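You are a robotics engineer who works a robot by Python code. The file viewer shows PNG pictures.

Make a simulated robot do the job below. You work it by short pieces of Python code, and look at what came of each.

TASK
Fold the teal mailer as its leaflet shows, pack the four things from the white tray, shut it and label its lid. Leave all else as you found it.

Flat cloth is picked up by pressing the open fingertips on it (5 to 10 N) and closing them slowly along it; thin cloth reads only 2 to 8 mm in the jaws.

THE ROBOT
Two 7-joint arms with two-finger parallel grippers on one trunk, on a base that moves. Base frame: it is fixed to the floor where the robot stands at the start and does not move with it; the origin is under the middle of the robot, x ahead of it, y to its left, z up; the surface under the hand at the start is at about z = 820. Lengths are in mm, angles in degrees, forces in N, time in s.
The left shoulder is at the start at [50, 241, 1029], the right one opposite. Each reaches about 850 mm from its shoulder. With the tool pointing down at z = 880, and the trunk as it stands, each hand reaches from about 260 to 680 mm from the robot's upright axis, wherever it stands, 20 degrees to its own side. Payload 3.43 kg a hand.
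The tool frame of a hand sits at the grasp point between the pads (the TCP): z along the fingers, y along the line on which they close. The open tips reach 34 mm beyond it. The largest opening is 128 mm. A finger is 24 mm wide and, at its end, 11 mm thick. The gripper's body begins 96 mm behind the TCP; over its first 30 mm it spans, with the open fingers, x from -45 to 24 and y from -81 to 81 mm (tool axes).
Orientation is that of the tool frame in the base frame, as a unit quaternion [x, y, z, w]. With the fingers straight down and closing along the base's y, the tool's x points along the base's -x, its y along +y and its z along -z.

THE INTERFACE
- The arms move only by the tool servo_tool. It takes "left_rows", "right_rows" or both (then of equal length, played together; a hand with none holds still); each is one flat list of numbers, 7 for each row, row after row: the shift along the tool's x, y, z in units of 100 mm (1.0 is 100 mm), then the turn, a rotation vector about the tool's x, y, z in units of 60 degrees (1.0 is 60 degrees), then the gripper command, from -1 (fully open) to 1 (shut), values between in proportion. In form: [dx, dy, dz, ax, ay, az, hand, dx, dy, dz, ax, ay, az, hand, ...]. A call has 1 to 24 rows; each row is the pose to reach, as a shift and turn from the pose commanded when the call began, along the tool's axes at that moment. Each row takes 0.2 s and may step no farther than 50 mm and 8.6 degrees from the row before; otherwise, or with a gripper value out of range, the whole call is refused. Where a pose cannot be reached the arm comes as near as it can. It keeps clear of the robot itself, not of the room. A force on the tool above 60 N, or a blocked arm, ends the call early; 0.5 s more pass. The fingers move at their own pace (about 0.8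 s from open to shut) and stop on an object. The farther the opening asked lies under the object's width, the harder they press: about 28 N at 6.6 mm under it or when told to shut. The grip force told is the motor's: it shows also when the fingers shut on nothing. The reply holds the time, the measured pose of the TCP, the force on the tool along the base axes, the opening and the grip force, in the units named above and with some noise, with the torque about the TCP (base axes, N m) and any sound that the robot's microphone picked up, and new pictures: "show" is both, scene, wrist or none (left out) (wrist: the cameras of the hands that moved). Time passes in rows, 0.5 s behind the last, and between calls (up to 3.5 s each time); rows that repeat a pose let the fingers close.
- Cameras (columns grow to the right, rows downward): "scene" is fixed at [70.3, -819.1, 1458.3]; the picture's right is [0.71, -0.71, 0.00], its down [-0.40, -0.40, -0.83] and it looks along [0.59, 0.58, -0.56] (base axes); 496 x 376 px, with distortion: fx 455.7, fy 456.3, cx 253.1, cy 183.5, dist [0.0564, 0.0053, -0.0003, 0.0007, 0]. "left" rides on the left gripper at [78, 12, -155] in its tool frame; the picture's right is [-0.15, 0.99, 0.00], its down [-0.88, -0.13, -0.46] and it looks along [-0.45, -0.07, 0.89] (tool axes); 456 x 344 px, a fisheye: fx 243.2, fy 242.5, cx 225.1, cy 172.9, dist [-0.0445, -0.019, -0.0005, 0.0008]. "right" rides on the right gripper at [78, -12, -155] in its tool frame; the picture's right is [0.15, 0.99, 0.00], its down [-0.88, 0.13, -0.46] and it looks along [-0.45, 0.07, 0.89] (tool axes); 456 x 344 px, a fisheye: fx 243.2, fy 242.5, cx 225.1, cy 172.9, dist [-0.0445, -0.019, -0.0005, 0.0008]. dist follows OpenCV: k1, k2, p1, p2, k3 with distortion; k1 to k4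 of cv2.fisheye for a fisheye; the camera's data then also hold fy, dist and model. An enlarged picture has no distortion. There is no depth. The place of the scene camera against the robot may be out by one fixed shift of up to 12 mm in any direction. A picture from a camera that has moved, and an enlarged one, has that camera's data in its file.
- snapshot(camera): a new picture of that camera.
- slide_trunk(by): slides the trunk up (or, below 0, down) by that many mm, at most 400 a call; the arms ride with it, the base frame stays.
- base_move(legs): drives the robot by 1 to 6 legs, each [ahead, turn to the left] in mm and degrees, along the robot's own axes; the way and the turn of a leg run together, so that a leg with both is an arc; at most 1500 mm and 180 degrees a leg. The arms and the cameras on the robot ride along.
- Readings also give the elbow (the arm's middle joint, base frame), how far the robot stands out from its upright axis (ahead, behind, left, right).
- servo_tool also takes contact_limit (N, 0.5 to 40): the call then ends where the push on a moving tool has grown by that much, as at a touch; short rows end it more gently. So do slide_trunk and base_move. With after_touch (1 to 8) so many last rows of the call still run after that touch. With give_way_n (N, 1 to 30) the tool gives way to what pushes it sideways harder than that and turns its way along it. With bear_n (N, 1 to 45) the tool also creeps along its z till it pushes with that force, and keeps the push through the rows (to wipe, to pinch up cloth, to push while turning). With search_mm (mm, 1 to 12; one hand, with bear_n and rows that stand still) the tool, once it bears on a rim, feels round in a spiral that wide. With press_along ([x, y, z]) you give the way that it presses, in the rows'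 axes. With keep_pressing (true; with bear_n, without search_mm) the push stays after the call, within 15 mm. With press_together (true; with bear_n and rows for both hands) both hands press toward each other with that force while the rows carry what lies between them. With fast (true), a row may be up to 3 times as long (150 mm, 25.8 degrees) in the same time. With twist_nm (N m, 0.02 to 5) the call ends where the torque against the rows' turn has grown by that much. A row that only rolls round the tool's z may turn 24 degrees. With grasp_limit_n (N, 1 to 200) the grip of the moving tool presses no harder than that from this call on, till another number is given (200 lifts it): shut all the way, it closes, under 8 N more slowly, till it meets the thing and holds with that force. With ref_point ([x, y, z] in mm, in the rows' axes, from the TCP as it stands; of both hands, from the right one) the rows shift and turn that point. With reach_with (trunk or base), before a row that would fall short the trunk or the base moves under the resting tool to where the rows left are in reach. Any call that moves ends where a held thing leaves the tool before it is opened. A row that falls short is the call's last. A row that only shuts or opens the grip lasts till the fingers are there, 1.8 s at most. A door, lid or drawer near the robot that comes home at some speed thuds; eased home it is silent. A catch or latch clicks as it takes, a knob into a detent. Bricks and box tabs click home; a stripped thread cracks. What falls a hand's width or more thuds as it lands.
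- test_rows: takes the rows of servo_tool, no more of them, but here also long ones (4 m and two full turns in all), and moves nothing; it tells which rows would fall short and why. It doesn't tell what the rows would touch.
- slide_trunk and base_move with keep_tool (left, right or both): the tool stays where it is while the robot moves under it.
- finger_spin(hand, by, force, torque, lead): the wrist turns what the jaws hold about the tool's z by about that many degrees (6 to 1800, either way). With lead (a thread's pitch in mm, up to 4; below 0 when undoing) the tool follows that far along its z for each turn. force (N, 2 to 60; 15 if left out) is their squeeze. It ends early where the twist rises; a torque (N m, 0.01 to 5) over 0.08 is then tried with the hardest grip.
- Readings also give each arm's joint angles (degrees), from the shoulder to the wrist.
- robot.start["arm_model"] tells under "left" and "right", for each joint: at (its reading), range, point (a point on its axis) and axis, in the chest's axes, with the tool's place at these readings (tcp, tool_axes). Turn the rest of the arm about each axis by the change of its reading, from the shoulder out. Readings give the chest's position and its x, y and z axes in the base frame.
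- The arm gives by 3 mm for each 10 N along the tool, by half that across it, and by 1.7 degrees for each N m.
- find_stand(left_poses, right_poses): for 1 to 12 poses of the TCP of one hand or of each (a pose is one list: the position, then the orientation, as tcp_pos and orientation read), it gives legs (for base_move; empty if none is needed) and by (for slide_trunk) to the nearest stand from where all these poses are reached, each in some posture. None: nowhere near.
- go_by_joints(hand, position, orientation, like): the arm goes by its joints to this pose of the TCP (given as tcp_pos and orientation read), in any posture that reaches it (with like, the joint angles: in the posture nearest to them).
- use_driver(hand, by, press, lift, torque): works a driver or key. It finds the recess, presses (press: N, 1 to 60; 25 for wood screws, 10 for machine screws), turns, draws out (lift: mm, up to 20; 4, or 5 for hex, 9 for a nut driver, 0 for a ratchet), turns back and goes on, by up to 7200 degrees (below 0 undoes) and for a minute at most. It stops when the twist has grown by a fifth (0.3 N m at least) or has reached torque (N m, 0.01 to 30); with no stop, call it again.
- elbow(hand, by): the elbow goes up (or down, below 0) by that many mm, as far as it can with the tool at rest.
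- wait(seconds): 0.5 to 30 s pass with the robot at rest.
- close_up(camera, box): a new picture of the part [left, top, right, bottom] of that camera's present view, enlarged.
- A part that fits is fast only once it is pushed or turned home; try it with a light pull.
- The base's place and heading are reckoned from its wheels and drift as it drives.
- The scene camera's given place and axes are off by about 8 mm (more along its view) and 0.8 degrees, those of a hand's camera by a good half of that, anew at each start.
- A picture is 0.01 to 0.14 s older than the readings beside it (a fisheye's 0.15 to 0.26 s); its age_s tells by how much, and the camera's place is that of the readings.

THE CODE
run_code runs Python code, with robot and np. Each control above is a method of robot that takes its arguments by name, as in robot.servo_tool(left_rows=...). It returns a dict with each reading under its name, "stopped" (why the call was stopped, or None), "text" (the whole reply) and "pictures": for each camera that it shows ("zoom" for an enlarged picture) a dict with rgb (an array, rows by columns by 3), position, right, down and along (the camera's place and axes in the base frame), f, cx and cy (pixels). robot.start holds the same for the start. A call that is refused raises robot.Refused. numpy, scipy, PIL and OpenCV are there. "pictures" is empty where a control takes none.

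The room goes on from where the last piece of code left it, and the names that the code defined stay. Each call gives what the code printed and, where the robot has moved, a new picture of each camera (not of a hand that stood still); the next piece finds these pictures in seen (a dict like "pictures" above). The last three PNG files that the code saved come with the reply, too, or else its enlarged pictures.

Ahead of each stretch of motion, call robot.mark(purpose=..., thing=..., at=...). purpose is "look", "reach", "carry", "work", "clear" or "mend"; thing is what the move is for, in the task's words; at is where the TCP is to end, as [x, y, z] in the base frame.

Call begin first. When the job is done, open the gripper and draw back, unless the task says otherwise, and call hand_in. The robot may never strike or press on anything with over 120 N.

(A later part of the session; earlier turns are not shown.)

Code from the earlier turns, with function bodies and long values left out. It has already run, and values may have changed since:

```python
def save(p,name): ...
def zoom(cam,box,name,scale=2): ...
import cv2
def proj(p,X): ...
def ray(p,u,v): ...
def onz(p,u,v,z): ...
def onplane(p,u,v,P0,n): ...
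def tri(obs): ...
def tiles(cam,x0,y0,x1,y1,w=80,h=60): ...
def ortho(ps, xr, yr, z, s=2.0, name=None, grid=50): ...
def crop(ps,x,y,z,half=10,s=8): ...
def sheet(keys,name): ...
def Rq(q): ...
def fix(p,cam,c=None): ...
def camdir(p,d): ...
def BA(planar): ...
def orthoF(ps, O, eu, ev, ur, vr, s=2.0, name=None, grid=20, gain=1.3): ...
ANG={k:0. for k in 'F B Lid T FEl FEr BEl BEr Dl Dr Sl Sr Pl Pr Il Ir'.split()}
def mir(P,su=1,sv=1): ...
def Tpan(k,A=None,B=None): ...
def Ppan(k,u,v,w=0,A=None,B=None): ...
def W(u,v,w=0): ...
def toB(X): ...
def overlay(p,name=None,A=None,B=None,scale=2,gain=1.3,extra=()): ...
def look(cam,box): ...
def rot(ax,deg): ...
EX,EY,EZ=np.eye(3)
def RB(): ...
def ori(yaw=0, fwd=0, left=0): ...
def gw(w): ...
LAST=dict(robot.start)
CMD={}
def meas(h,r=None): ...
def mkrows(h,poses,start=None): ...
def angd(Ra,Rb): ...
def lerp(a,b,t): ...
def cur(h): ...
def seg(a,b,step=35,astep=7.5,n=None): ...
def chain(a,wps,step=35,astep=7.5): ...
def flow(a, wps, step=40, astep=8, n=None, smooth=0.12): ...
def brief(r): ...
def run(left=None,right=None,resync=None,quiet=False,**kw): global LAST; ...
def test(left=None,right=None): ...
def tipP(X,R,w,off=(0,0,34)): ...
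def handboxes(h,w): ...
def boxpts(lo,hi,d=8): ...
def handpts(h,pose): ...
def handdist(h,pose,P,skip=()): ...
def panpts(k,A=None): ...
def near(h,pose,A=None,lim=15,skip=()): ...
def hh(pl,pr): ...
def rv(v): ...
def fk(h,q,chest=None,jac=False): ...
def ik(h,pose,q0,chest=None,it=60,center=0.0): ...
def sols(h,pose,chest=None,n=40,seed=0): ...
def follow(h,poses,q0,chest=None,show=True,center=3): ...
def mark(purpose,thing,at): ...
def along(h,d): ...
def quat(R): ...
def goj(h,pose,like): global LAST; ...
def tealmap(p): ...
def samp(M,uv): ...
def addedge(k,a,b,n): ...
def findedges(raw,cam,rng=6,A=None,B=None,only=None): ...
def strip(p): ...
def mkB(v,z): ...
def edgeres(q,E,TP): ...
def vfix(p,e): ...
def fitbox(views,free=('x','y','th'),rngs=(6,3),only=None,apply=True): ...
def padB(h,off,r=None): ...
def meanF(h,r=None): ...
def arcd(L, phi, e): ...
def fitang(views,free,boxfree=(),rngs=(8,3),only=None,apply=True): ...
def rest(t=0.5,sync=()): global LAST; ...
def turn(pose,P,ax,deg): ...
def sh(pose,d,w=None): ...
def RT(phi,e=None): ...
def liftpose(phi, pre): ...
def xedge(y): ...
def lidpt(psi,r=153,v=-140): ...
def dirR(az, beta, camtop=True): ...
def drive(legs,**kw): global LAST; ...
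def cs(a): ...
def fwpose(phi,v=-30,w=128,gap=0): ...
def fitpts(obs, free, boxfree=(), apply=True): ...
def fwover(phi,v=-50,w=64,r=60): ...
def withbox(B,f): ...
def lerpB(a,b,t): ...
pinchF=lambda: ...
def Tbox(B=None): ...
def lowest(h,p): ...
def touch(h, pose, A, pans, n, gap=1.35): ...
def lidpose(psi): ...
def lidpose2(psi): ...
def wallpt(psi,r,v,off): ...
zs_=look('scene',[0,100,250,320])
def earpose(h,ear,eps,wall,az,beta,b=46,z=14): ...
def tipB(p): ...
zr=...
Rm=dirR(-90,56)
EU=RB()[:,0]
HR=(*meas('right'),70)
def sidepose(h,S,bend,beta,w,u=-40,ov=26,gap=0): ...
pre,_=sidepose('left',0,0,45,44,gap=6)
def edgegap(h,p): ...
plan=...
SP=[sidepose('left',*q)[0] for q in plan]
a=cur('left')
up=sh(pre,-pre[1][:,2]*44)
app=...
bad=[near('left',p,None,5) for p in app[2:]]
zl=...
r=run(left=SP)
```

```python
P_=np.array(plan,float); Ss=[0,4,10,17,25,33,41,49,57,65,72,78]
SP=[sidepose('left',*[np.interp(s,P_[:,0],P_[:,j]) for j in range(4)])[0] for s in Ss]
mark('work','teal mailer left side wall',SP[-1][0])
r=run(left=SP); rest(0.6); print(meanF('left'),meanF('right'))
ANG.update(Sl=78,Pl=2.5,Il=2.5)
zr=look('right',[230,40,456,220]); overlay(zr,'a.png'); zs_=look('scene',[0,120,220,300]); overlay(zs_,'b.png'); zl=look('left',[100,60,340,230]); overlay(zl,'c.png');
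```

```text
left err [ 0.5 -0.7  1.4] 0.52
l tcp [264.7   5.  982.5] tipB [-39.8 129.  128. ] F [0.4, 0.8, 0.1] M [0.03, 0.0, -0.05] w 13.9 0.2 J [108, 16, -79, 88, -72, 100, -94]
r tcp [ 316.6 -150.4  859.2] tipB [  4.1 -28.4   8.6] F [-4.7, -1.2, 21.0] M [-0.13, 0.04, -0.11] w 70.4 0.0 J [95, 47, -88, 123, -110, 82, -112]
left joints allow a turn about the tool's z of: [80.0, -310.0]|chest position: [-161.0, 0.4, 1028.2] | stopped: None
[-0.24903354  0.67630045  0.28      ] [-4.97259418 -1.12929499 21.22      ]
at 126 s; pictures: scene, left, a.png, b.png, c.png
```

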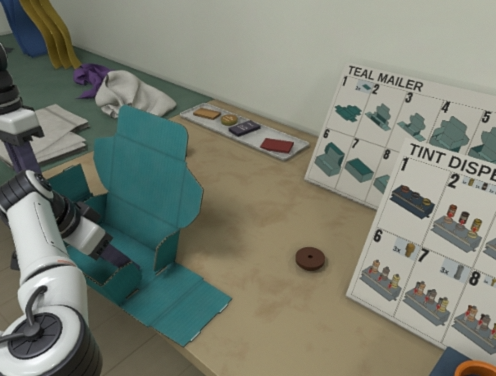

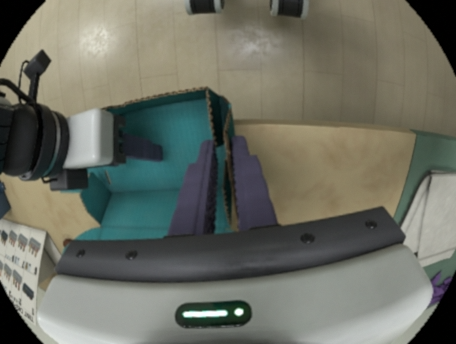

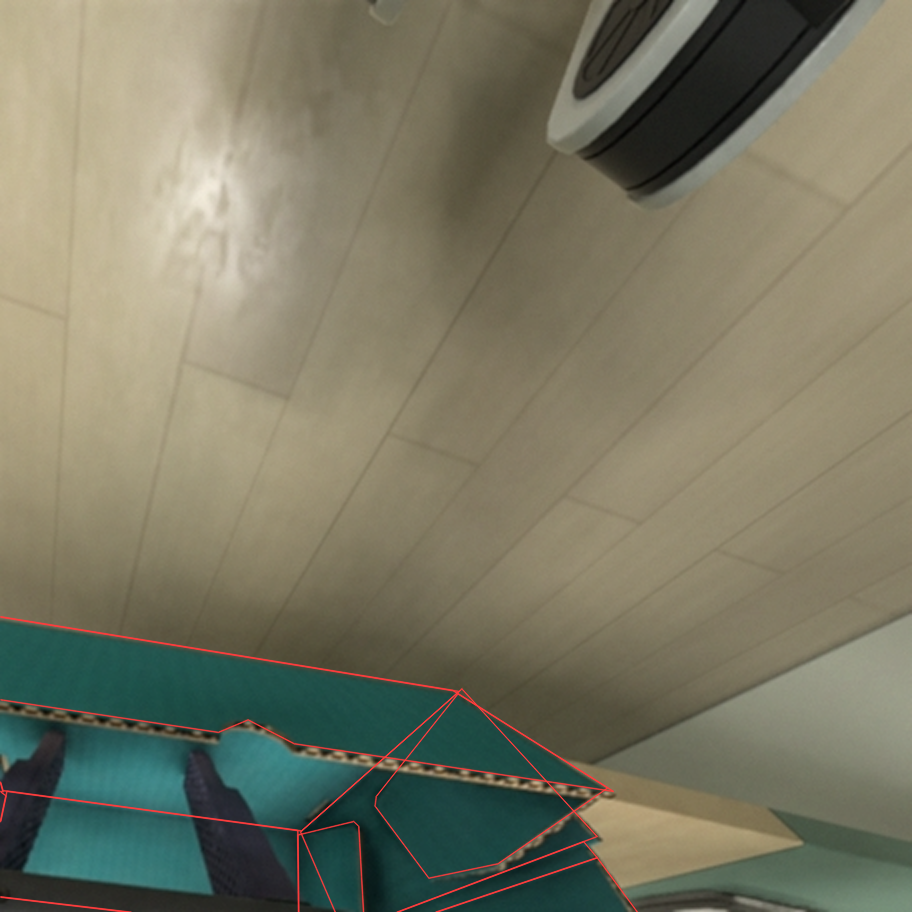

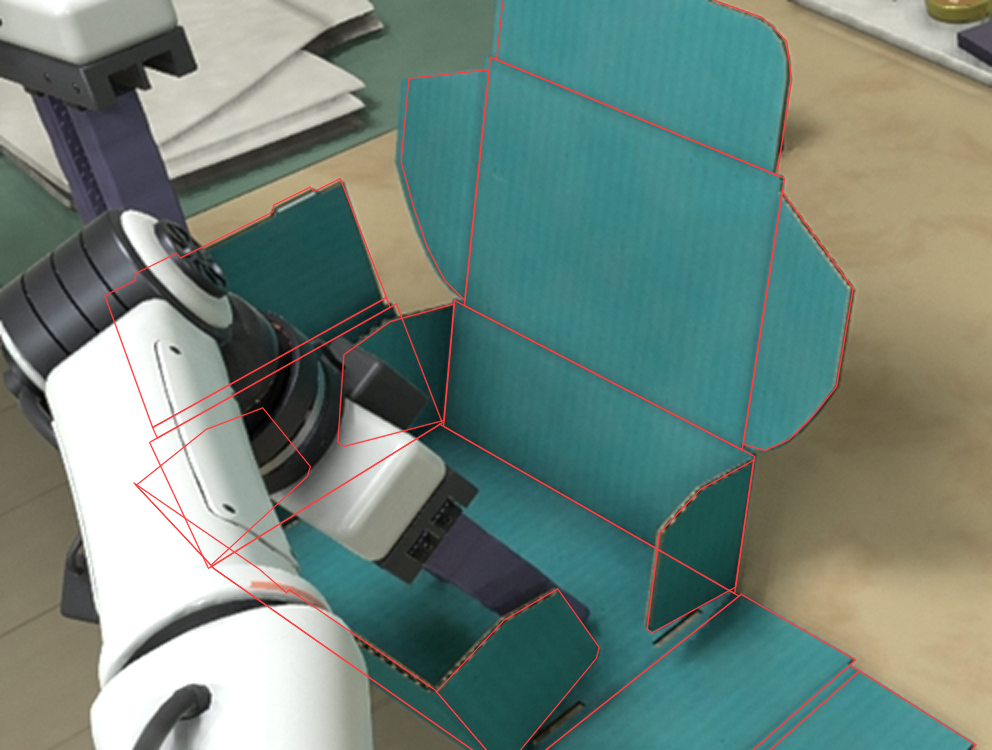

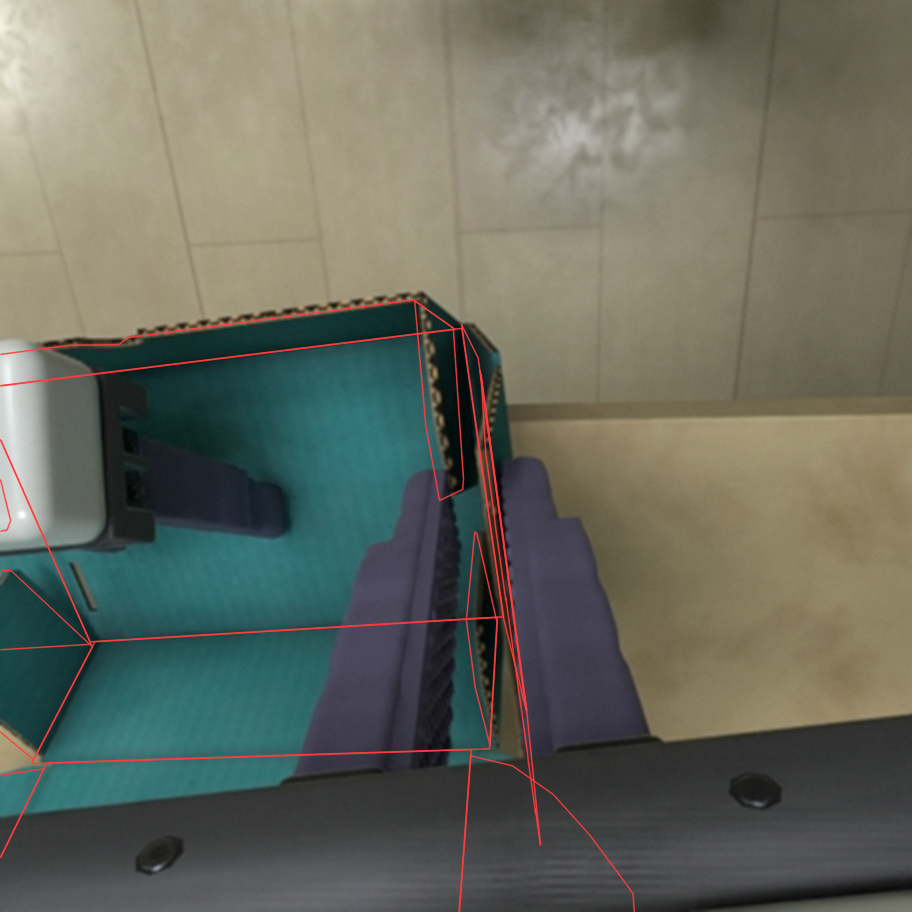

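```python
fitpts([(zs_,'FEr',-124.5,-175,557,589),(zs_,'FEr',-76,-175,599,648),(zs_,'F',-141.7,-110,437,690),(zs_,'BEr',124.5,-175,659,531),(zs_,'BEr',76,-175,649,626),(zs_,'B',142,-110,752,457),(zs_,'Il',63.3,264,342,181),(zs_,'Sl',70.5,186.7,397,311),(zl,'F',-141.7,110,423,294),(zl,'FEl',-124.5,175,452,487)],['F','B','FEr','BEr','Sl','Il','FEl'])
earP=np.array([(3.5,0),(3.5,61),(7,65),(55.5,65),(68.5,39),(71,0)],np.float32)
G=np.array([(a,b) for a in np.arange(3,72,1.5) for b in np.arange(0,66,1.5) if cv2.pointPolygonTest(earP,(float(a),float(b)),False)>0])
def earuz(su,phi):
    c,s=cs(phi); return np.c_[su*(69+G[:,0]*c-G[:,1]*s),G[:,0]*s+G[:,1]*c]
def simdrag(tip,beta,move,phF,phB,n=30):
    c,s=cs(beta); d=np.array([s,-c]); x=np.array([c,s]); ph={-1:phF,1:phB}; tip=np.array(tip,float); dm=np.array(move)/n; area0=None; clr=99
    for i in range(n):
        ar={}
        for su in(-1,1):
            P=earuz(su,ph[su]); Q=P-tip; m=(np.abs(Q@x)<11.5)&(Q@d<0); ar[su]=m.sum()*2.25
            if not m.any(): continue
            r=P[m]-np.array([su*69,0]); V=np.c_[-su*r[:,1],su*r[:,0]]*np.pi/180
            cand=np.linspace(-2,2,201); cost=[np.linalg.norm(V*k-dm,axis=1).mean()+0.05*k for k in cand]; ph[su]=min(92,ph[su]+cand[np.argmin(cost)])
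        tip=tip+dm; area0=area0 or dict(ar)
        top=np.array([-69-72.7*cs(ph[-1])[0],72.7*cs(ph[-1])[1]]); clr=min(clr,-(top-tip)@x-12)
    return {k:round(v,1) for k,v in ph.items()},area0,ar,'wallclr',round(clr,1),'low',round(tip[1]-12*s,1)
for beta,tip,mv in((48,(18,37),(0,-25)),(48,(19,37),(2,-25)),(45,(19,37),(0,-25)),(50,(20,38),(0,-26)),(52,(21,39),(0,-26)),(50,(20,38),(-3,-26)),(50,(18,38),(3,-26))):
    print(beta,tip,mv,simdrag(tip,beta,mv,ANG['F'],ANG['B']))
```

```text
{'F': 71.9, 'B': 70.6, 'FEr': 91.2, 'BEr': 83.0, 'Sl': 80.4, 'Il': -0.4, 'FEl': 87.1} {} res [0.4 0.6 2.1 0.5 1.3 1.4 1.2 3.7 3.3 3. ]
48 (18, 37) (0, -25) ({-1: np.float64(82.2), 1: np.float64(89.8)}, {-1: np.float64(164.25), 1: np.float64(121.5)}, {-1: np.float64(1226.25), 1: np.float64(432.0)}, 'wallclr', np.float64(8.2), 'low', np.float64(3.1))
48 (19, 37) (2, -25) ({-1: np.float64(83.5), 1: np.float64(88.9)}, {-1: np.float64(139.5), 1: np.float64(144.0)}, {-1: np.float64(1118.25), 1: np.float64(501.75)}, 'wallclr', np.float64(8.9), 'low', np.float64(3.1))
45 (19, 37) (0, -25) ({-1: np.float64(82.2), 1: np.float64(89.7)}, {-1: np.float64(67.5), 1: np.float64(146.25)}, {-1: np.float64(992.25), 1: np.float64(477.0)}, 'wallclr', np.float64(14.7), 'low', np.float64(3.5))
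50 (20, 38) (0, -26) ({-1: np.float64(82.5), 1: np.float64(90.5)}, {-1: np.float64(159.75), 1: np.float64(159.75)}, {-1: np.float64(1269.0), 1: np.float64(481.5)}, 'wallclr', np.float64(5.3), 'low', np.float64(2.8))
52 (21, 39) (0, -26) ({-1: np.float64(82.2), 1: np.float64(90.3)}, {-1: np.float64(175.5), 1: np.float64(171.0)}, {-1: np.float64(1314.0), 1: np.float64(499.5)}, 'wallclr', np.float64(2.9), 'low', np.float64(3.5))
50 (20, 38) (-3, -26) ({-1: np.float64(80.2), 1: np.float64(91.9)}, {-1: np.float64(159.75), 1: np.float64(159.75)}, {-1: np.float64(1363.5), 1: np.float64(416.25)}, 'wallclr', np.float64(5.5), 'low', np.float64(2.8))
50 (18, 38) (3, -26) ({-1: np.float64(84.7), 1: np.float64(89.1)}, {-1: np.float64(204.75), 1: np.float64(112.5)}, {-1: np.float64(1246.5), 1: np.float64(490.5)}, 'wallclr', np.float64(3.9), 'low', np.float64(2.8))
at 126 s; pictures: none, as the robot has not moved
```

```python
print(simdrag((17,38),48,(6,-26),ANG['F'],ANG['B']))
CMD['left']=meas('left'); a=cur('left'); pl=(a[0]+a[1][:,1]*2.5,a[1],0)
m=meas('right'); CMD['right']=(m[0]-EZ*6,m[1]); a=(m[0],m[1],70)
Rp=ori(0,48,0); earp=tipP(W(17,-112,38),Rp,36)
w1=tipP(W(-12,-36,50),ori(0,33,0),60); w2=tipP(W(-22,-62,96),ori(0,42,0),40); w3=tipP(W(-26,-112,96),Rp,36); w4=tipP(W(-3,-112,62),Rp,36)
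path=flow(a,[w1,w2,w3,w4],step=30)
bad=[(i,near('right',p,None,5)) for i,p in enumerate(path)]; bad=[b for b in bad if b[1]]; print(bad,min(hh(pl,p)[0] for p in path))
r=test(right=path+[earp,sh(earp,-EZ*26+EU*6)])
if 'every row' in r['text'] and not bad:
    mark('work','teal mailer left side wall (pinch to hold)',pl[0]); run(left=[pl]*3,grasp_limit_n=18)
    mark('reach','teal mailer right ears (hold the walls upright)',earp[0]); run(right=path); rest(0.5,['right'])
    zs_=look('scene',[0,120,220,320]); overlay(zs_,'b.png'); zr=look('right',[100,40,400,230]); overlay(zr,'a.png');
```

```text
({-1: np.float64(86.8), 1: np.float64(87.5)}, {-1: np.float64(159.75), 1: np.float64(90.0)}, {-1: np.float64(1055.25), 1: np.float64(537.75)}, 'wallclr', np.float64(7.2), 'low', np.float64(3.1))
[] 53.5
every row is in reach
left err [-0.1  0.9  0.1] 0.11
l tcp [264.2   8.7 982.2] tipB [-39.6 132.8 127.7] F [1.2, 2.0, 2.0] M [0.03, 0.25, -0.07] w 2.4 27.4 J [108, 16, -79, 89, -72, 100, -94]
r tcp [ 316.6 -150.4  859.2] tipB [  4.1 -28.4   8.6] F [-4.3, -1.9, 21.4] M [-0.08, 0.06, -0.02] w 70.4 0.1 J [95, 47, -88, 123, -110, 82, -112]
left joints allow a turn about the tool's z of: [80.0, -310.0]|chest position: [-161.0, 0.3, 1028.2] | stopped: None
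right err [ 2.  -1.7 -6. ] 0.84
l tcp [265.6   6.2 980. ] tipB [-38.7 129.9 125.6] F [-0.2, 0.2, 0.5] M [0.01, -0.01, -0.02] w 2.4 17.4 J [108, 16, -78, 89, -72, 99, -94]
r tcp [ 315.5 -237.   899.5] tipB [  -1.7 -113.9   55.7] F [-0.6, -0.7, -0.6] M [0.01, 0.03, 0.03] w 35.5 0.1 J [92, 72, -84, 138, -125, 70, -117]
right joints allow a turn about the tool's z of: [330.0, -60.0]|chest position: [-158.8, -0.2, 1028.4] | stopped: None
at 129 s; pictures: scene, right, left, b.png, a.png
```

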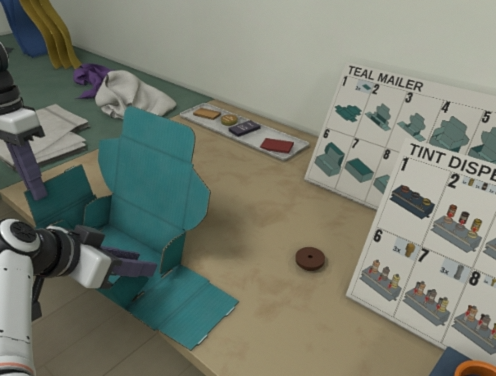

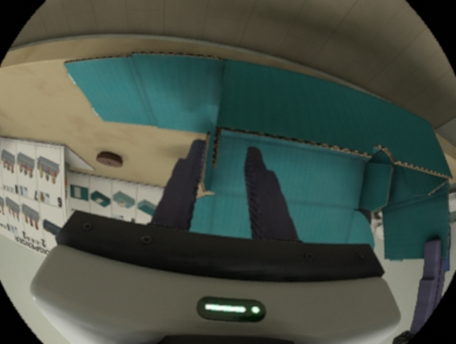

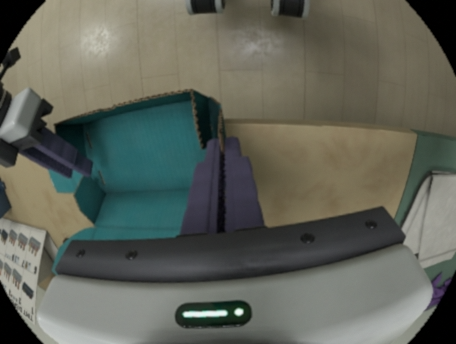

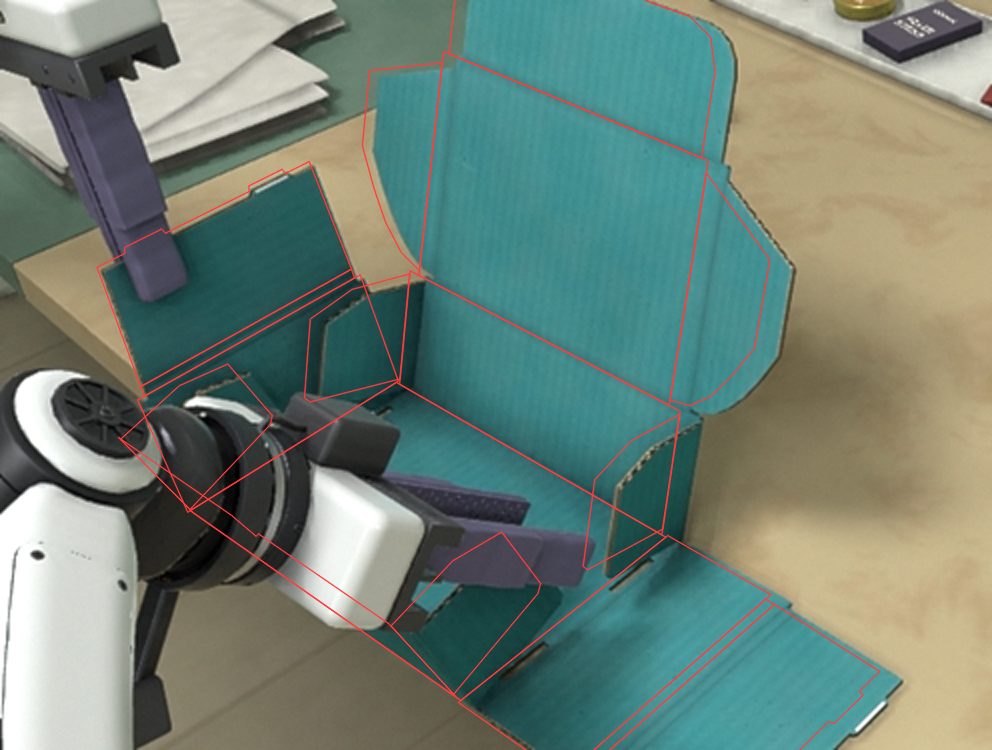

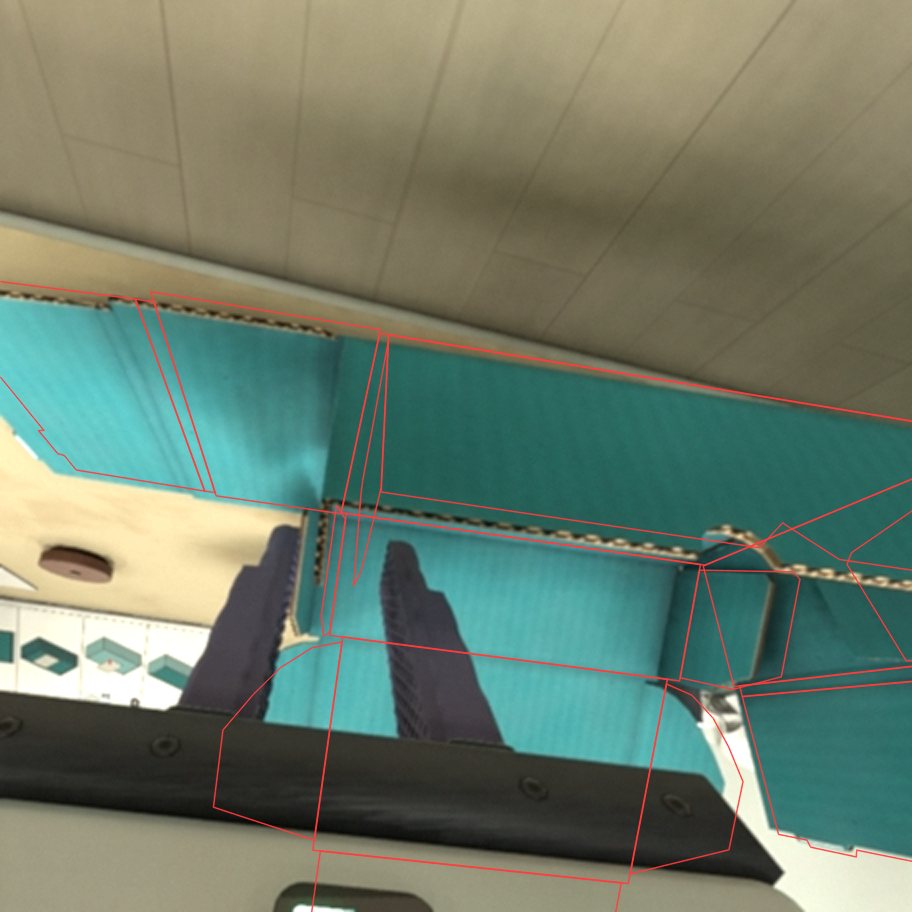

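```python
obs=[(zs_,'Ir',63.3,-264,902,682),(zs_,'Sr',70.5,-186.7,791,603),(zs_,'base',50.7,-106.5,650,560),(zs_,'base',22.3,-106.5,611,588),(zs_,'base',-22.3,-106.5,546,645),(zs_,'base',-50.7,-106.5,504,675),
(zs_,'BEr',124.5,-175,618,487),(zs_,'BEr',76,-175,609,573),(zs_,'B',142,-110,701,422),(zs_,'B',142,110,425,281),(zs_,'FEr',-76,-175,561,597),(zs_,'Il',63.3,264,314,167),(zs_,'Sl',70.5,186.7,367,285),(zs_,'BEl',124.5,175,326,327),(zs_,'BEl',76,175,321,390),
(zr,'F',-141.7,-110,324,501),(zr,'F',-141.7,-11,700,557),(zr,'F',-141.7,11,780,568),(zr,'FEr',-124.5,-175,318,580),(zr,'BEr',124.5,-175,293,627),(zr,'Sr',-70.5,-186.7,100,307),(zr,'BEl',124.5,175,756,675)]
fitpts(obs,['F','B','FEr','BEr','Sl','Il','BEl'],('x','y','th')); EU=RB()[:,0]; EV=RB()[:,1]
overlay(zs_,'b.png'); overlay(zr,'a.png'); print(padB('right',(0,0,34)))
for tip,mv in(((17,38),(6,-26)),((18,38),(6,-26)),((19,38),(5,-26))): print(simdrag(tip,48,mv,ANG['F'],ANG['B']))
```

```text
{'F': 75.4, 'B': 68.4, 'FEr': 91.6, 'BEr': 82.1, 'Sl': 77.3, 'Il': 0.6, 'BEl': 88.5} {'x': 326.71, 'y': -133.09, 'th': 9.36} res [1.5 0.5 0.4 1.9 0.  2.9 2.3 1.9 2.9 2.5 1.2 0.2 2.5 3.3 6.6 0.6 2.1 2.1
 1.  4.8 6.  1.2]
[  -3.14984289 -100.41728392   55.28809208]
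({-1: np.float64(91.0), 1: np.float64(85.3)}, {-1: np.float64(191.25), 1: np.float64(76.5)}, {-1: np.float64(1080.0), 1: np.float64(499.5)}, 'wallclr', np.float64(3.6), 'low', np.float64(3.1))
({-1: np.float64(90.9), 1: np.float64(85.3)}, {-1: np.float64(162.0), 1: np.float64(92.25)}, {-1: np.float64(1037.25), 1: np.float64(526.5)}, 'wallclr', np.float64(4.3), 'low', np.float64(3.1))
({-1: np.float64(90.2), 1: np.float64(85.8)}, {-1: np.float64(146.25), 1: np.float64(117.0)}, {-1: np.float64(1028.25), 1: np.float64(540.0)}, 'wallclr', np.float64(4.9), 'low', np.float64(3.1))
at 129 s; pictures: b.png, a.png
```

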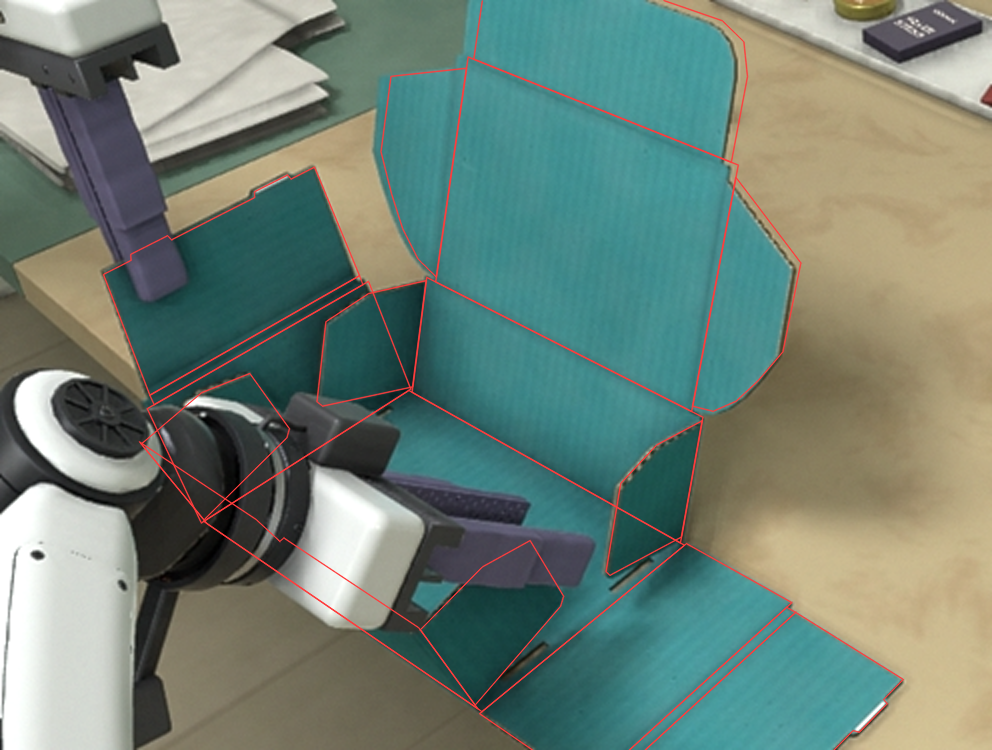

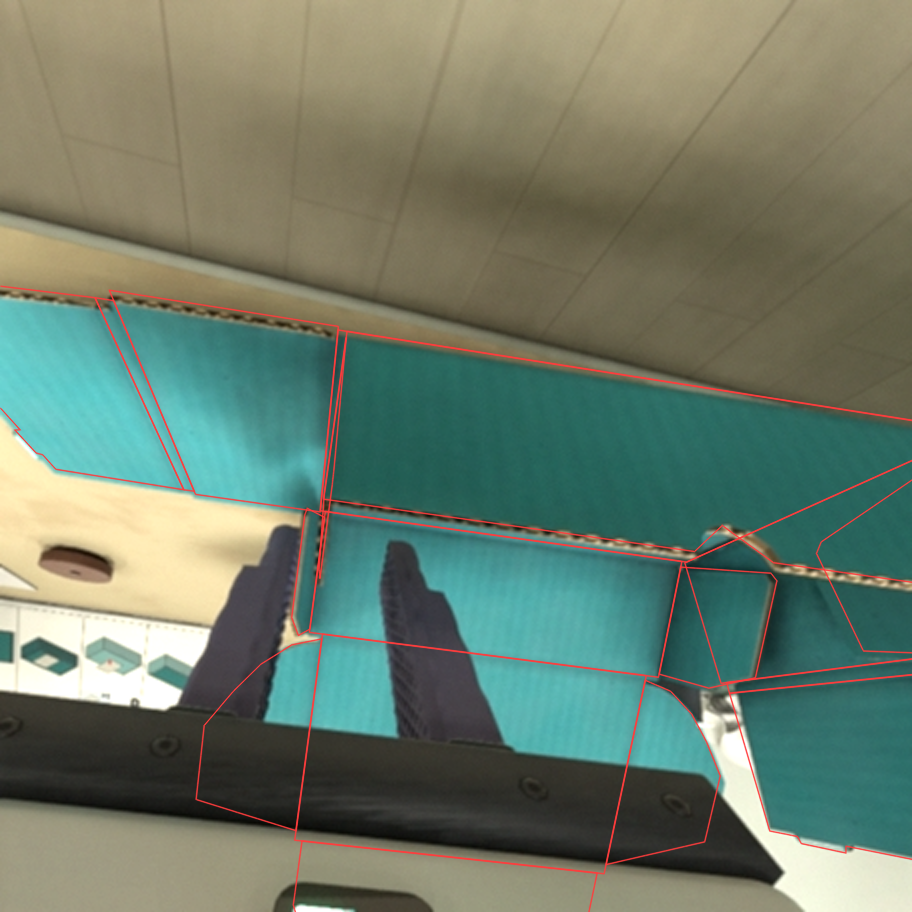

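```python
ANG['Lid']=-1
obs+=[(zs_,'Lid',276.5,-102,728,168),(zs_,'Dr',247.5,-165.5,795,268),(zs_,'Dl',247.5,165.5,377,77)]*2
fitpts(obs,['F','B','FEr','BEr','Sl','Il','BEl','Dr'],('x','y','th')); EU=RB()[:,0]; EV=RB()[:,1]
Rp=ori(0,48,0); print(simdrag((19,38),48,(4,-26),ANG['F'],ANG['B']))
e0=tipP(W(-4,-112,58),Rp,36); e1=tipP(W(19,-111,38),Rp,36); e2=(e1[0]+EV*1,Rp,0)
mark('reach','teal mailer right ears (hold the walls upright)',e2[0])
r=run(right=seg(cur('right'),e0,n=1)+seg(e0,e1,n=2)+[e2]*3,grasp_limit_n=7); rest(0.6)
print(LAST['right_gripper_width'],LAST['right_finger_force'],meanF('right'))
ANG.update(BEr=90,FEr=90); zs_=look('scene',[80,210,190,310]); overlay(zs_,'b.png');
```

```text
{'F': 75.3, 'B': 70.3, 'FEr': 91.6, 'BEr': 82.2, 'Sl': 77.2, 'Il': 0.7, 'BEl': 88.8, 'Dr': 13.2} {'x': 326.97, 'y': -133.01, 'th': 9.4} res [1.9 0.9 0.7 1.7 0.3 2.6 0.3 2.  2.6 2.5 1.5 0.4 2.6 1.9 8.6 0.6 2.1 2.2
 0.8 6.5 5.8 1.  1.4 1.7 2.9 1.4 1.7 2.9]
({-1: np.float64(89.4), 1: np.float64(88.1)}, {-1: np.float64(144.0), 1: np.float64(135.0)}, {-1: np.float64(1066.5), 1: np.float64(551.25)}, 'wallclr', np.float64(5.0), 'low', np.float64(3.1))
right err [-1.6 -0.1  1.7] 0.15
l tcp [265.6   6.2 979.9] tipB [-38.  143.3 125.4] F [-0.4, 0.4, -0.1] M [-0.02, -0.05, 0.05] w 2.4 17.2 J [108, 16, -78, 89, -72, 99, -94]
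r tcp [ 337.2 -242.7  883.2] tipB [  17.5 -109.9   39.8] F [-0.3, 0.3, -0.5] M [0.02, -0.01, 0.01] w 11.6 0.1 J [89, 72, -86, 134, -129, 65, -118]
right joints allow a turn about the tool's z of: [300.0, -60.0]|chest position: [-158.7, -0.2, 1028.4] | stopped: None
2.3 12.2 [-0.05429444  0.03939688  0.22      ]
at 132 s; pictures: scene, right, b.png
```

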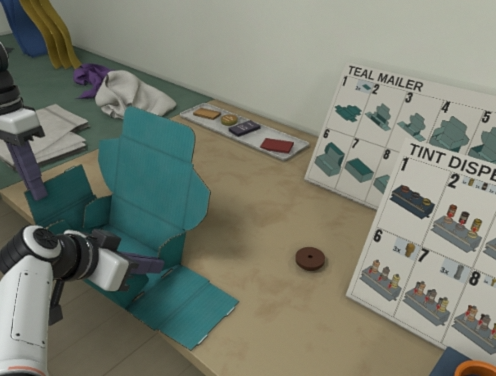

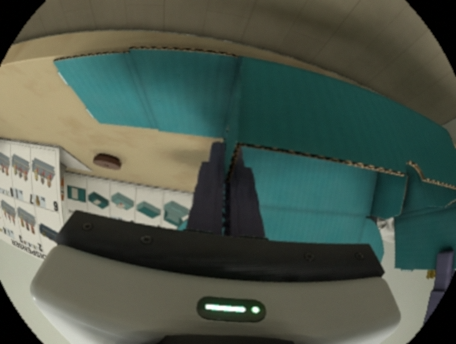

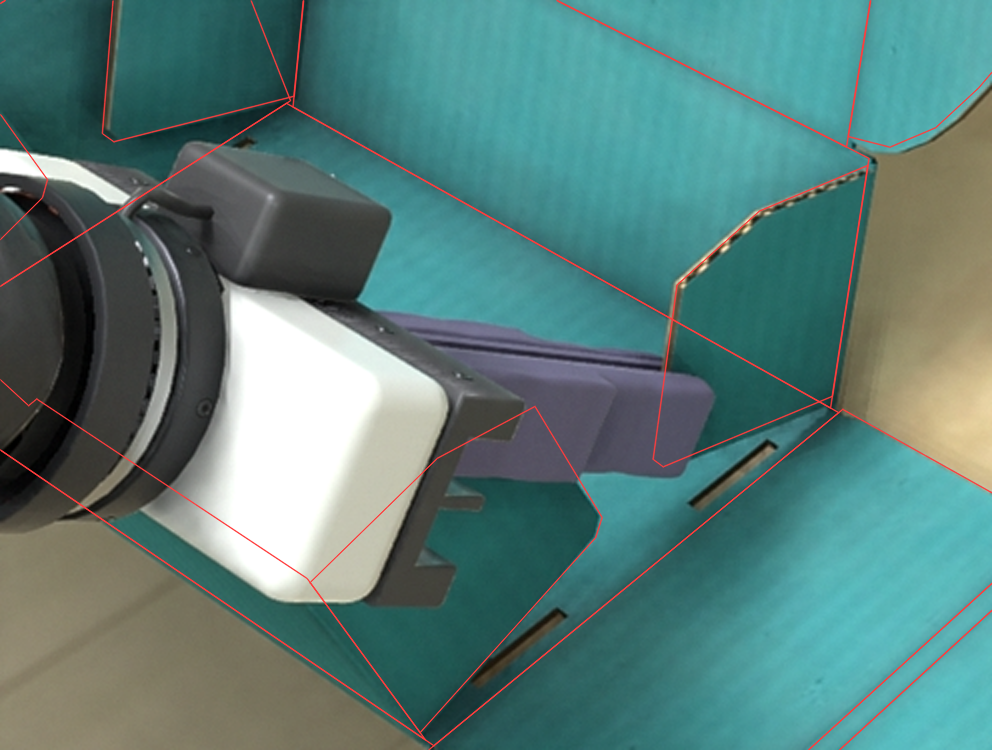

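```python
CMD['right']=meas('right'); a=cur('right'); b=sh(a,-EZ*23+EU*3.5)
mark('work','teal mailer front and back walls (stand them upright by the ears)',b[0])
r=run(right=seg(a,b,n=6)); rest(0.6); print(meanF('right'),LAST['right_finger_force'])
ANG.update(F=87,B=86)
zs_=look('scene',[0,120,240,330]); overlay(zs_,'b.png'); zl=look('left',[40,60,300,240]); overlay(zl,'a.png');
```

```text
right err [-0.4  0.5  8. ] 0.26
l tcp [265.7   8.3 979.5] tipB [-37.4 145.4 125. ] F [-0.4, 0.0, 0.8] M [0.0, -0.14, 0.11] w 2.4 16.7 J [108, 16, -79, 89, -72, 99, -94]
r tcp [ 340.4 -241.8  868.4] tipB [  20.9 -109.4   25.2] F [-1.5, -1.0, 14.7] M [0.13, 0.42, -0.02] w 3.1 13.4 J [88, 71, -89, 134, -133, 63, -116]
right joints allow a turn about the tool's z of: [350.0, -60.0]|chest position: [-159.7, -0.3, 1028.1] | stopped: None
[-0.79003281 -0.66996131 13.68      ] 12.5
at 135 s; pictures: scene, right, b.png, a.png
```

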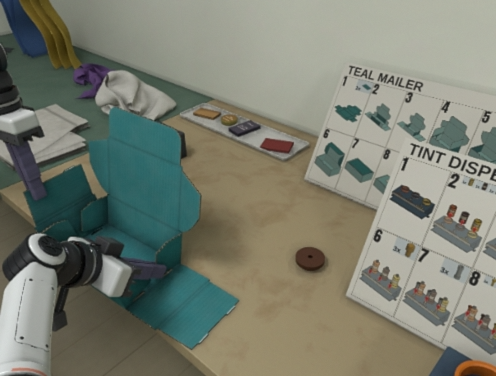

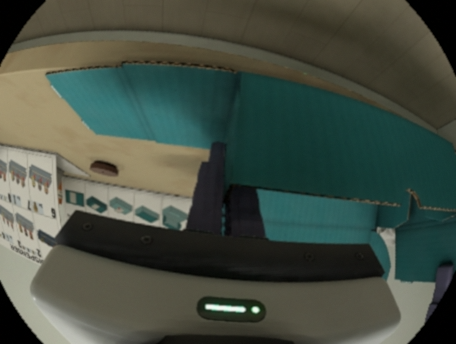

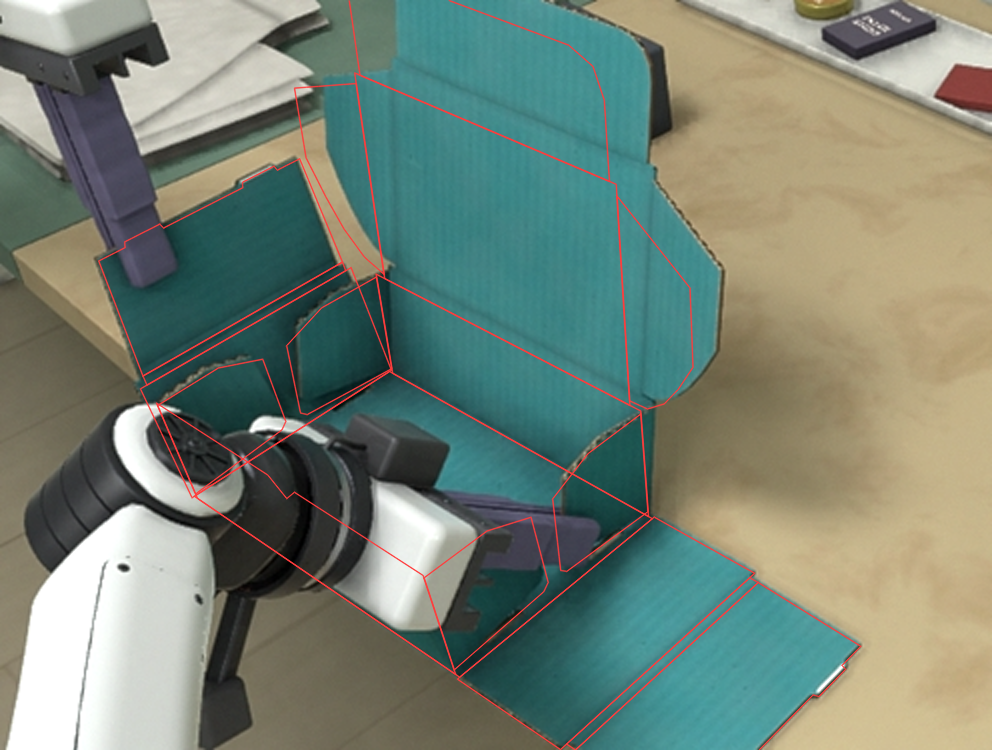

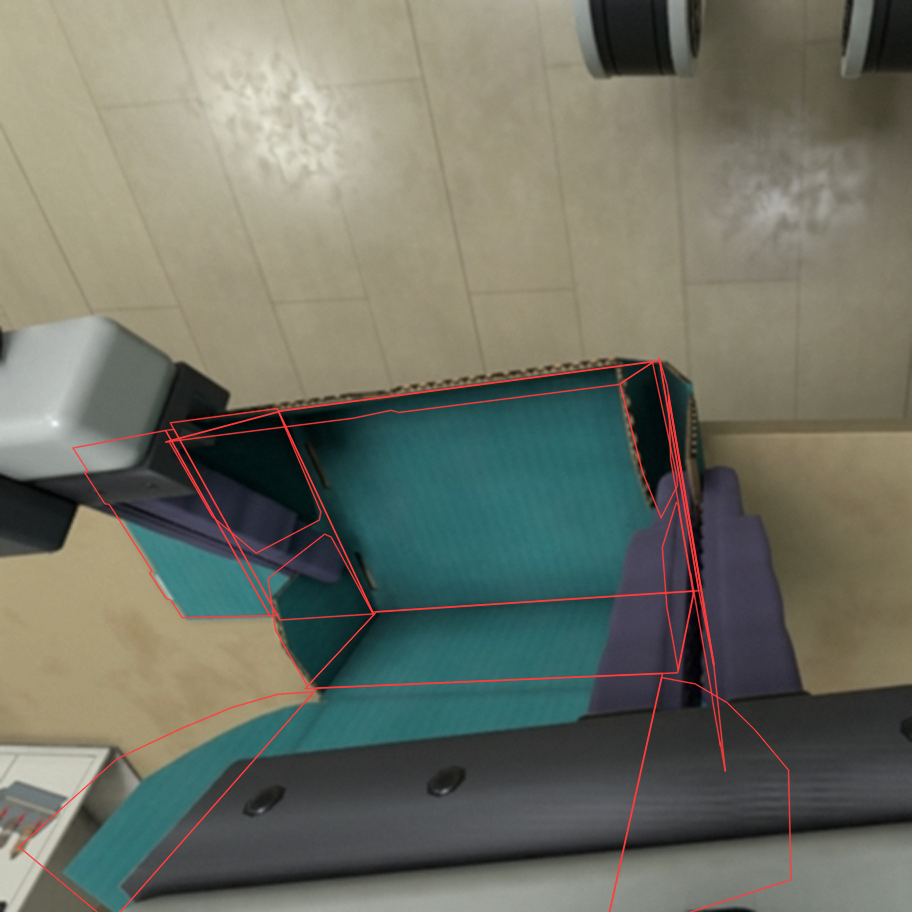

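```python
fitpts([(zs_,'Lid',276.5,-102,653,165),(zs_,'B',142,-110,655,407),(zl,'F',-141.7,110,620,361),(zl,'B',142,-110,316,700)],['F','B'])
m=meas('right'); tb=padB('right',(0,0,34)); print(tb, simdrag((tb[0],tb[2]),48,(1.5,-12),ANG['F'],ANG['B']))
a=cur('right'); b=sh(a,-EZ*13+EU*1.5)
mark('work','teal mailer front and back walls (stand them upright by the ears)',m[0]-EZ*12)
r=run(right=seg(a,b,n=4)); rest(0.8); print(meanF('right'),LAST['right_finger_force'],padB('right',(0,0,34)))
ANG.update(F=87,B=86)
zs_=look('scene',[0,120,240,330]); overlay(zs_,'b.png'); zl=look('left',[40,60,300,240]); overlay(zl,'a.png');
```

```text
{'F': 80.2, 'B': 78.4} {} res [1.4 2.5 2.2 1.3]
[  20.44805145 -108.74956007   22.86129278] ({-1: np.float64(86.9), 1: np.float64(87.9)}, {-1: np.float64(654.75), 1: np.float64(351.0)}, {-1: np.float64(1167.75), 1: np.float64(517.5)}, 'wallclr', np.float64(5.6), 'low', np.float64(1.9))
right err [0.9 1.4 7.7] 0.11
l tcp [265.8   8.3 979.5] tipB [-37.3 145.3 125. ] F [-0.2, 1.0, -0.9] M [0.01, -0.05, 0.08] w 2.4 17.5 J [108, 16, -79, 89, -72, 99, -94]
r tcp [ 343.1 -240.7  855.1] tipB [  23.7 -108.8   11.7] F [1.7, -0.3, 15.3] M [0.14, 0.59, 0.11] w 2.7 13.5 J [86, 71, -90, 133, -135, 62, -116]
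right joints allow a turn about the tool's z of: [350.0, -60.0]|chest position: [-159.5, -0.3, 1028.1] | stopped: None
[ 1.42812019 -1.04731692 14.23      ] 12.5 [  23.66764717 -108.17300797   11.94063896]
at 137 s; pictures: scene, right, b.png, a.png
```

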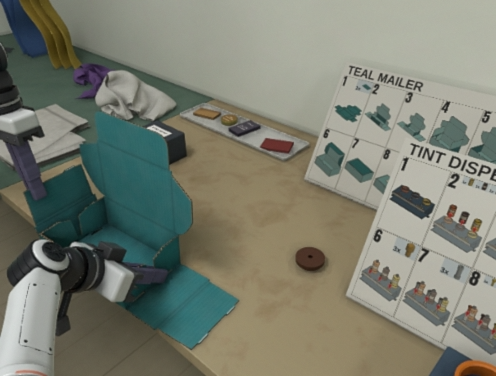

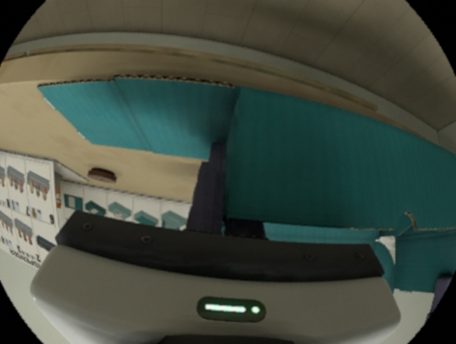

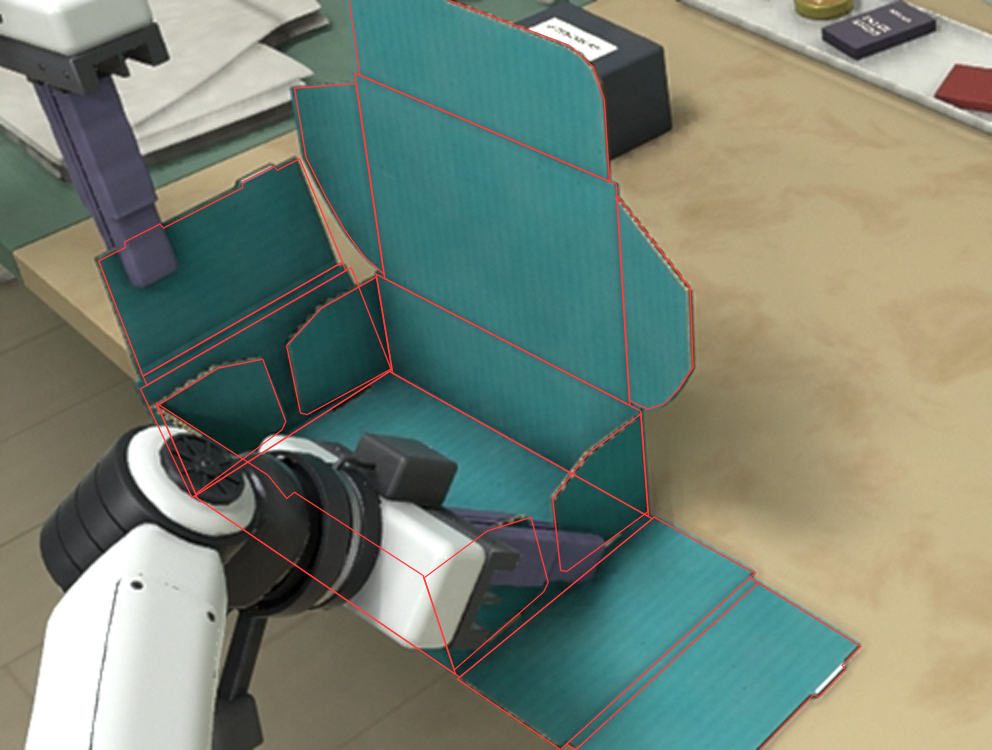

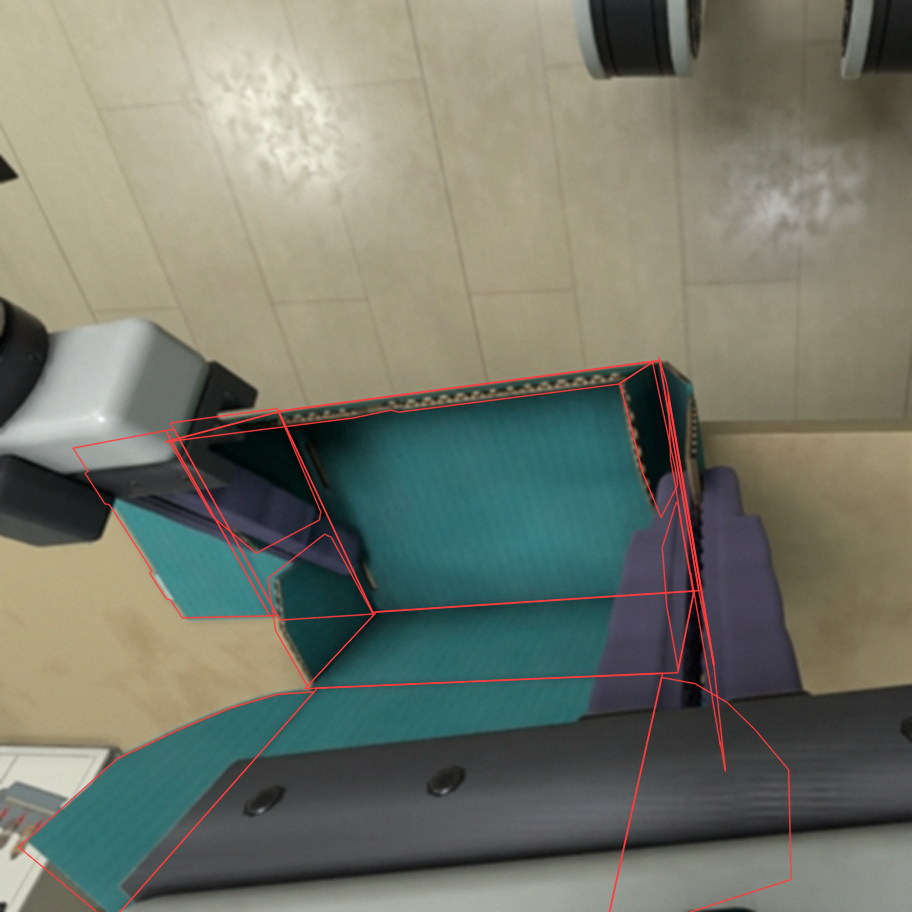

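```python
ANG.update(F=85.5,B=86,FEl=89,BEl=89); HR=(*meas('right'),3)
def rollA(n_,th,S=90):
    A=dict(ANG); A['S'+n_]=S; A['P'+n_]=th/2; A['I'+n_]=th/2; return A
def rollpose(h,th,beta,w,finger,r=45,u=5,S=90):
    n_='l' if h=='left' else 'r'; sv=1 if h=='left' else -1; A=rollA(n_,th,S); R=ori(0,0,sv*beta)
    X=Ppan('I'+n_,u,sv*(192.7+r),-1.35,A); n=-Tpan('I'+n_,A)[:3,2]
    s=sv if finger=='out' else -sv
    p=tipP(X,R,w,(0,s*w/2,34))
    # lift the tip's back corner out of the board where it would dig in
    dig=max(0,-(R[:,1]*s*10)@n) if (finger=='in' or w>0) else max(0,abs(R[:,1]@n)*10)
    return sh(p,n*dig),A
ph1=[(0,9,36,'out',45,-25,80),(0,12,36,'out',45,-8,84),(0,15,36,'out',45,4,89),(9,19,36,'out'),(19,23,36,'out'),(30,27,36,'out'),(42,31,36,'out'),(54,34,36,'out'),(66,35,36,'out')]
ph2=[(67,35,24,'out'),(68,35,10,'out'),(69,35,0,'out'),(71,29,0,'out'),(73,22,0,'out'),(76,14,0,'out'),(78,7,0,'out'),(80,0,0,'out')]
for q in ph1+ph2:
    p,A=rollpose('left',*q); print(q,tipB(p),near('left',p,A,5),hh(p,HR)[0])
P1=[rollpose('left',*q)[0] for q in ph1]; P2=[rollpose('left',*q)[0] for q in ph2]
test(left=P1+P2);
```

```text
(0, 9, 36, 'out', 45, -25, 80) [-25. 118. 125.] {'Il': (0.8, 'fing')} 117.4
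(0, 12, 36, 'out', 45, -8, 84) [ -8. 110. 128.] {'Il': (1.3, 'fing')} 111.5
(0, 15, 36, 'out', 45, 4, 89) [  4.  99. 129.] {'Il': (1.3, 'fing')} 105.0
(9, 19, 36, 'out') [  5.  90. 130.] {'Il': (1.4, 'fing')} 97.3
(19, 23, 36, 'out') [  5.  82. 130.] {'Il': (1.4, 'fing')} 91.0
(30, 27, 36, 'out') [  5.  74. 127.] {'Il': (1.3, 'fing')} 84.5
(42, 31, 36, 'out') [  5.  66. 123.] {'Il': (1.4, 'fing')} 78.2
(54, 34, 36, 'out') [  5.  60. 117.] {'Il': (1.3, 'fing')} 73.0
(66, 35, 36, 'out') [  5.  55. 110.] {'Il': (1.3, 'fing')} 69.6
(67, 35, 24, 'out') [  5.  60. 106.] {'Il': (1.3, 'fing')} 78.6
(68, 35, 10, 'out') [  5.  65. 102.] {'Il': (1.3, 'fing')} 90.2
(69, 35, 0, 'out') [ 5. 69. 98.] {'Il': (1.2, 'fing')} 98.8
(71, 29, 0, 'out') [ 5. 68. 96.] {'Il': (1.3, 'fing')} 98.3
(73, 22, 0, 'out') [ 5. 67. 94.] {'Il': (1.3, 'fing')} 98.2
(76, 14, 0, 'out') [ 5. 66. 91.] {'Il': (1.3, 'fing')} 92.9
(78, 7, 0, 'out') [ 5. 66. 90.] {'Il': (1.3, 'fing')} 88.6
(80, 0, 0, 'out') [ 5. 65. 89.] {'Il': (1.3, 'fing')} 82.4
every row is in reach
at 137 s; pictures: scene
```

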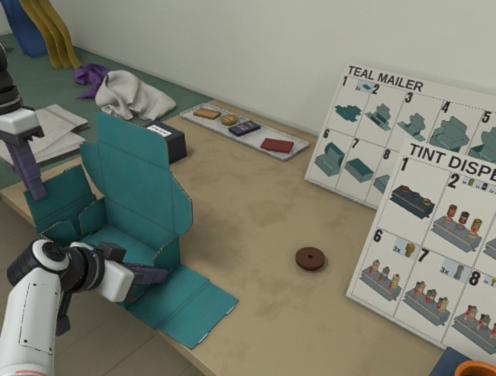

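```python
CMD['left']=meas('left'); a=cur('left')
r0=[(a[0]-EV*4,a[1],36),(a[0]-EV*14,a[1],36)]
mark('work','teal mailer left side wall (roll the inner wall in)',P1[-1][0])
r=run(left=r0+P1); rest(0.6); print(meanF('left'),meanF('right'))
ANG.update(rollA('l',66))
zs_=look('scene',[20,150,150,270]); overlay(zs_,'b.png'); zl=look('left',[100,60,320,240]); overlay(zl,'a.png');
```

```text
left err [-0.6  0.2  1.3] 0.3
l tcp [319.1 -58.3 960.2] tipB [  4.4  55.4 111.7] F [0.4, 1.0, 2.1] M [0.09, 0.0, -0.03] w 36.5 0.0 J [94, 21, -73, 91, -80, 74, -100]
r tcp [ 343.  -240.1  855.2] tipB [  23.7 -108.5   11.9] F [0.7, 0.0, 14.0] M [-0.08, 0.39, -0.12] w 2.5 12.4 J [86, 70, -90, 133, -136, 62, -115]
left joints allow a turn about the tool's z of: [70.0, -320.0]|chest position: [-159.7, -0.2, 1028.1] | stopped: None
[0.54259806 1.44072459 2.47      ] [ 0.78665063 -0.7586704  13.75      ]
at 140 s; pictures: scene, left, b.png, a.png
```

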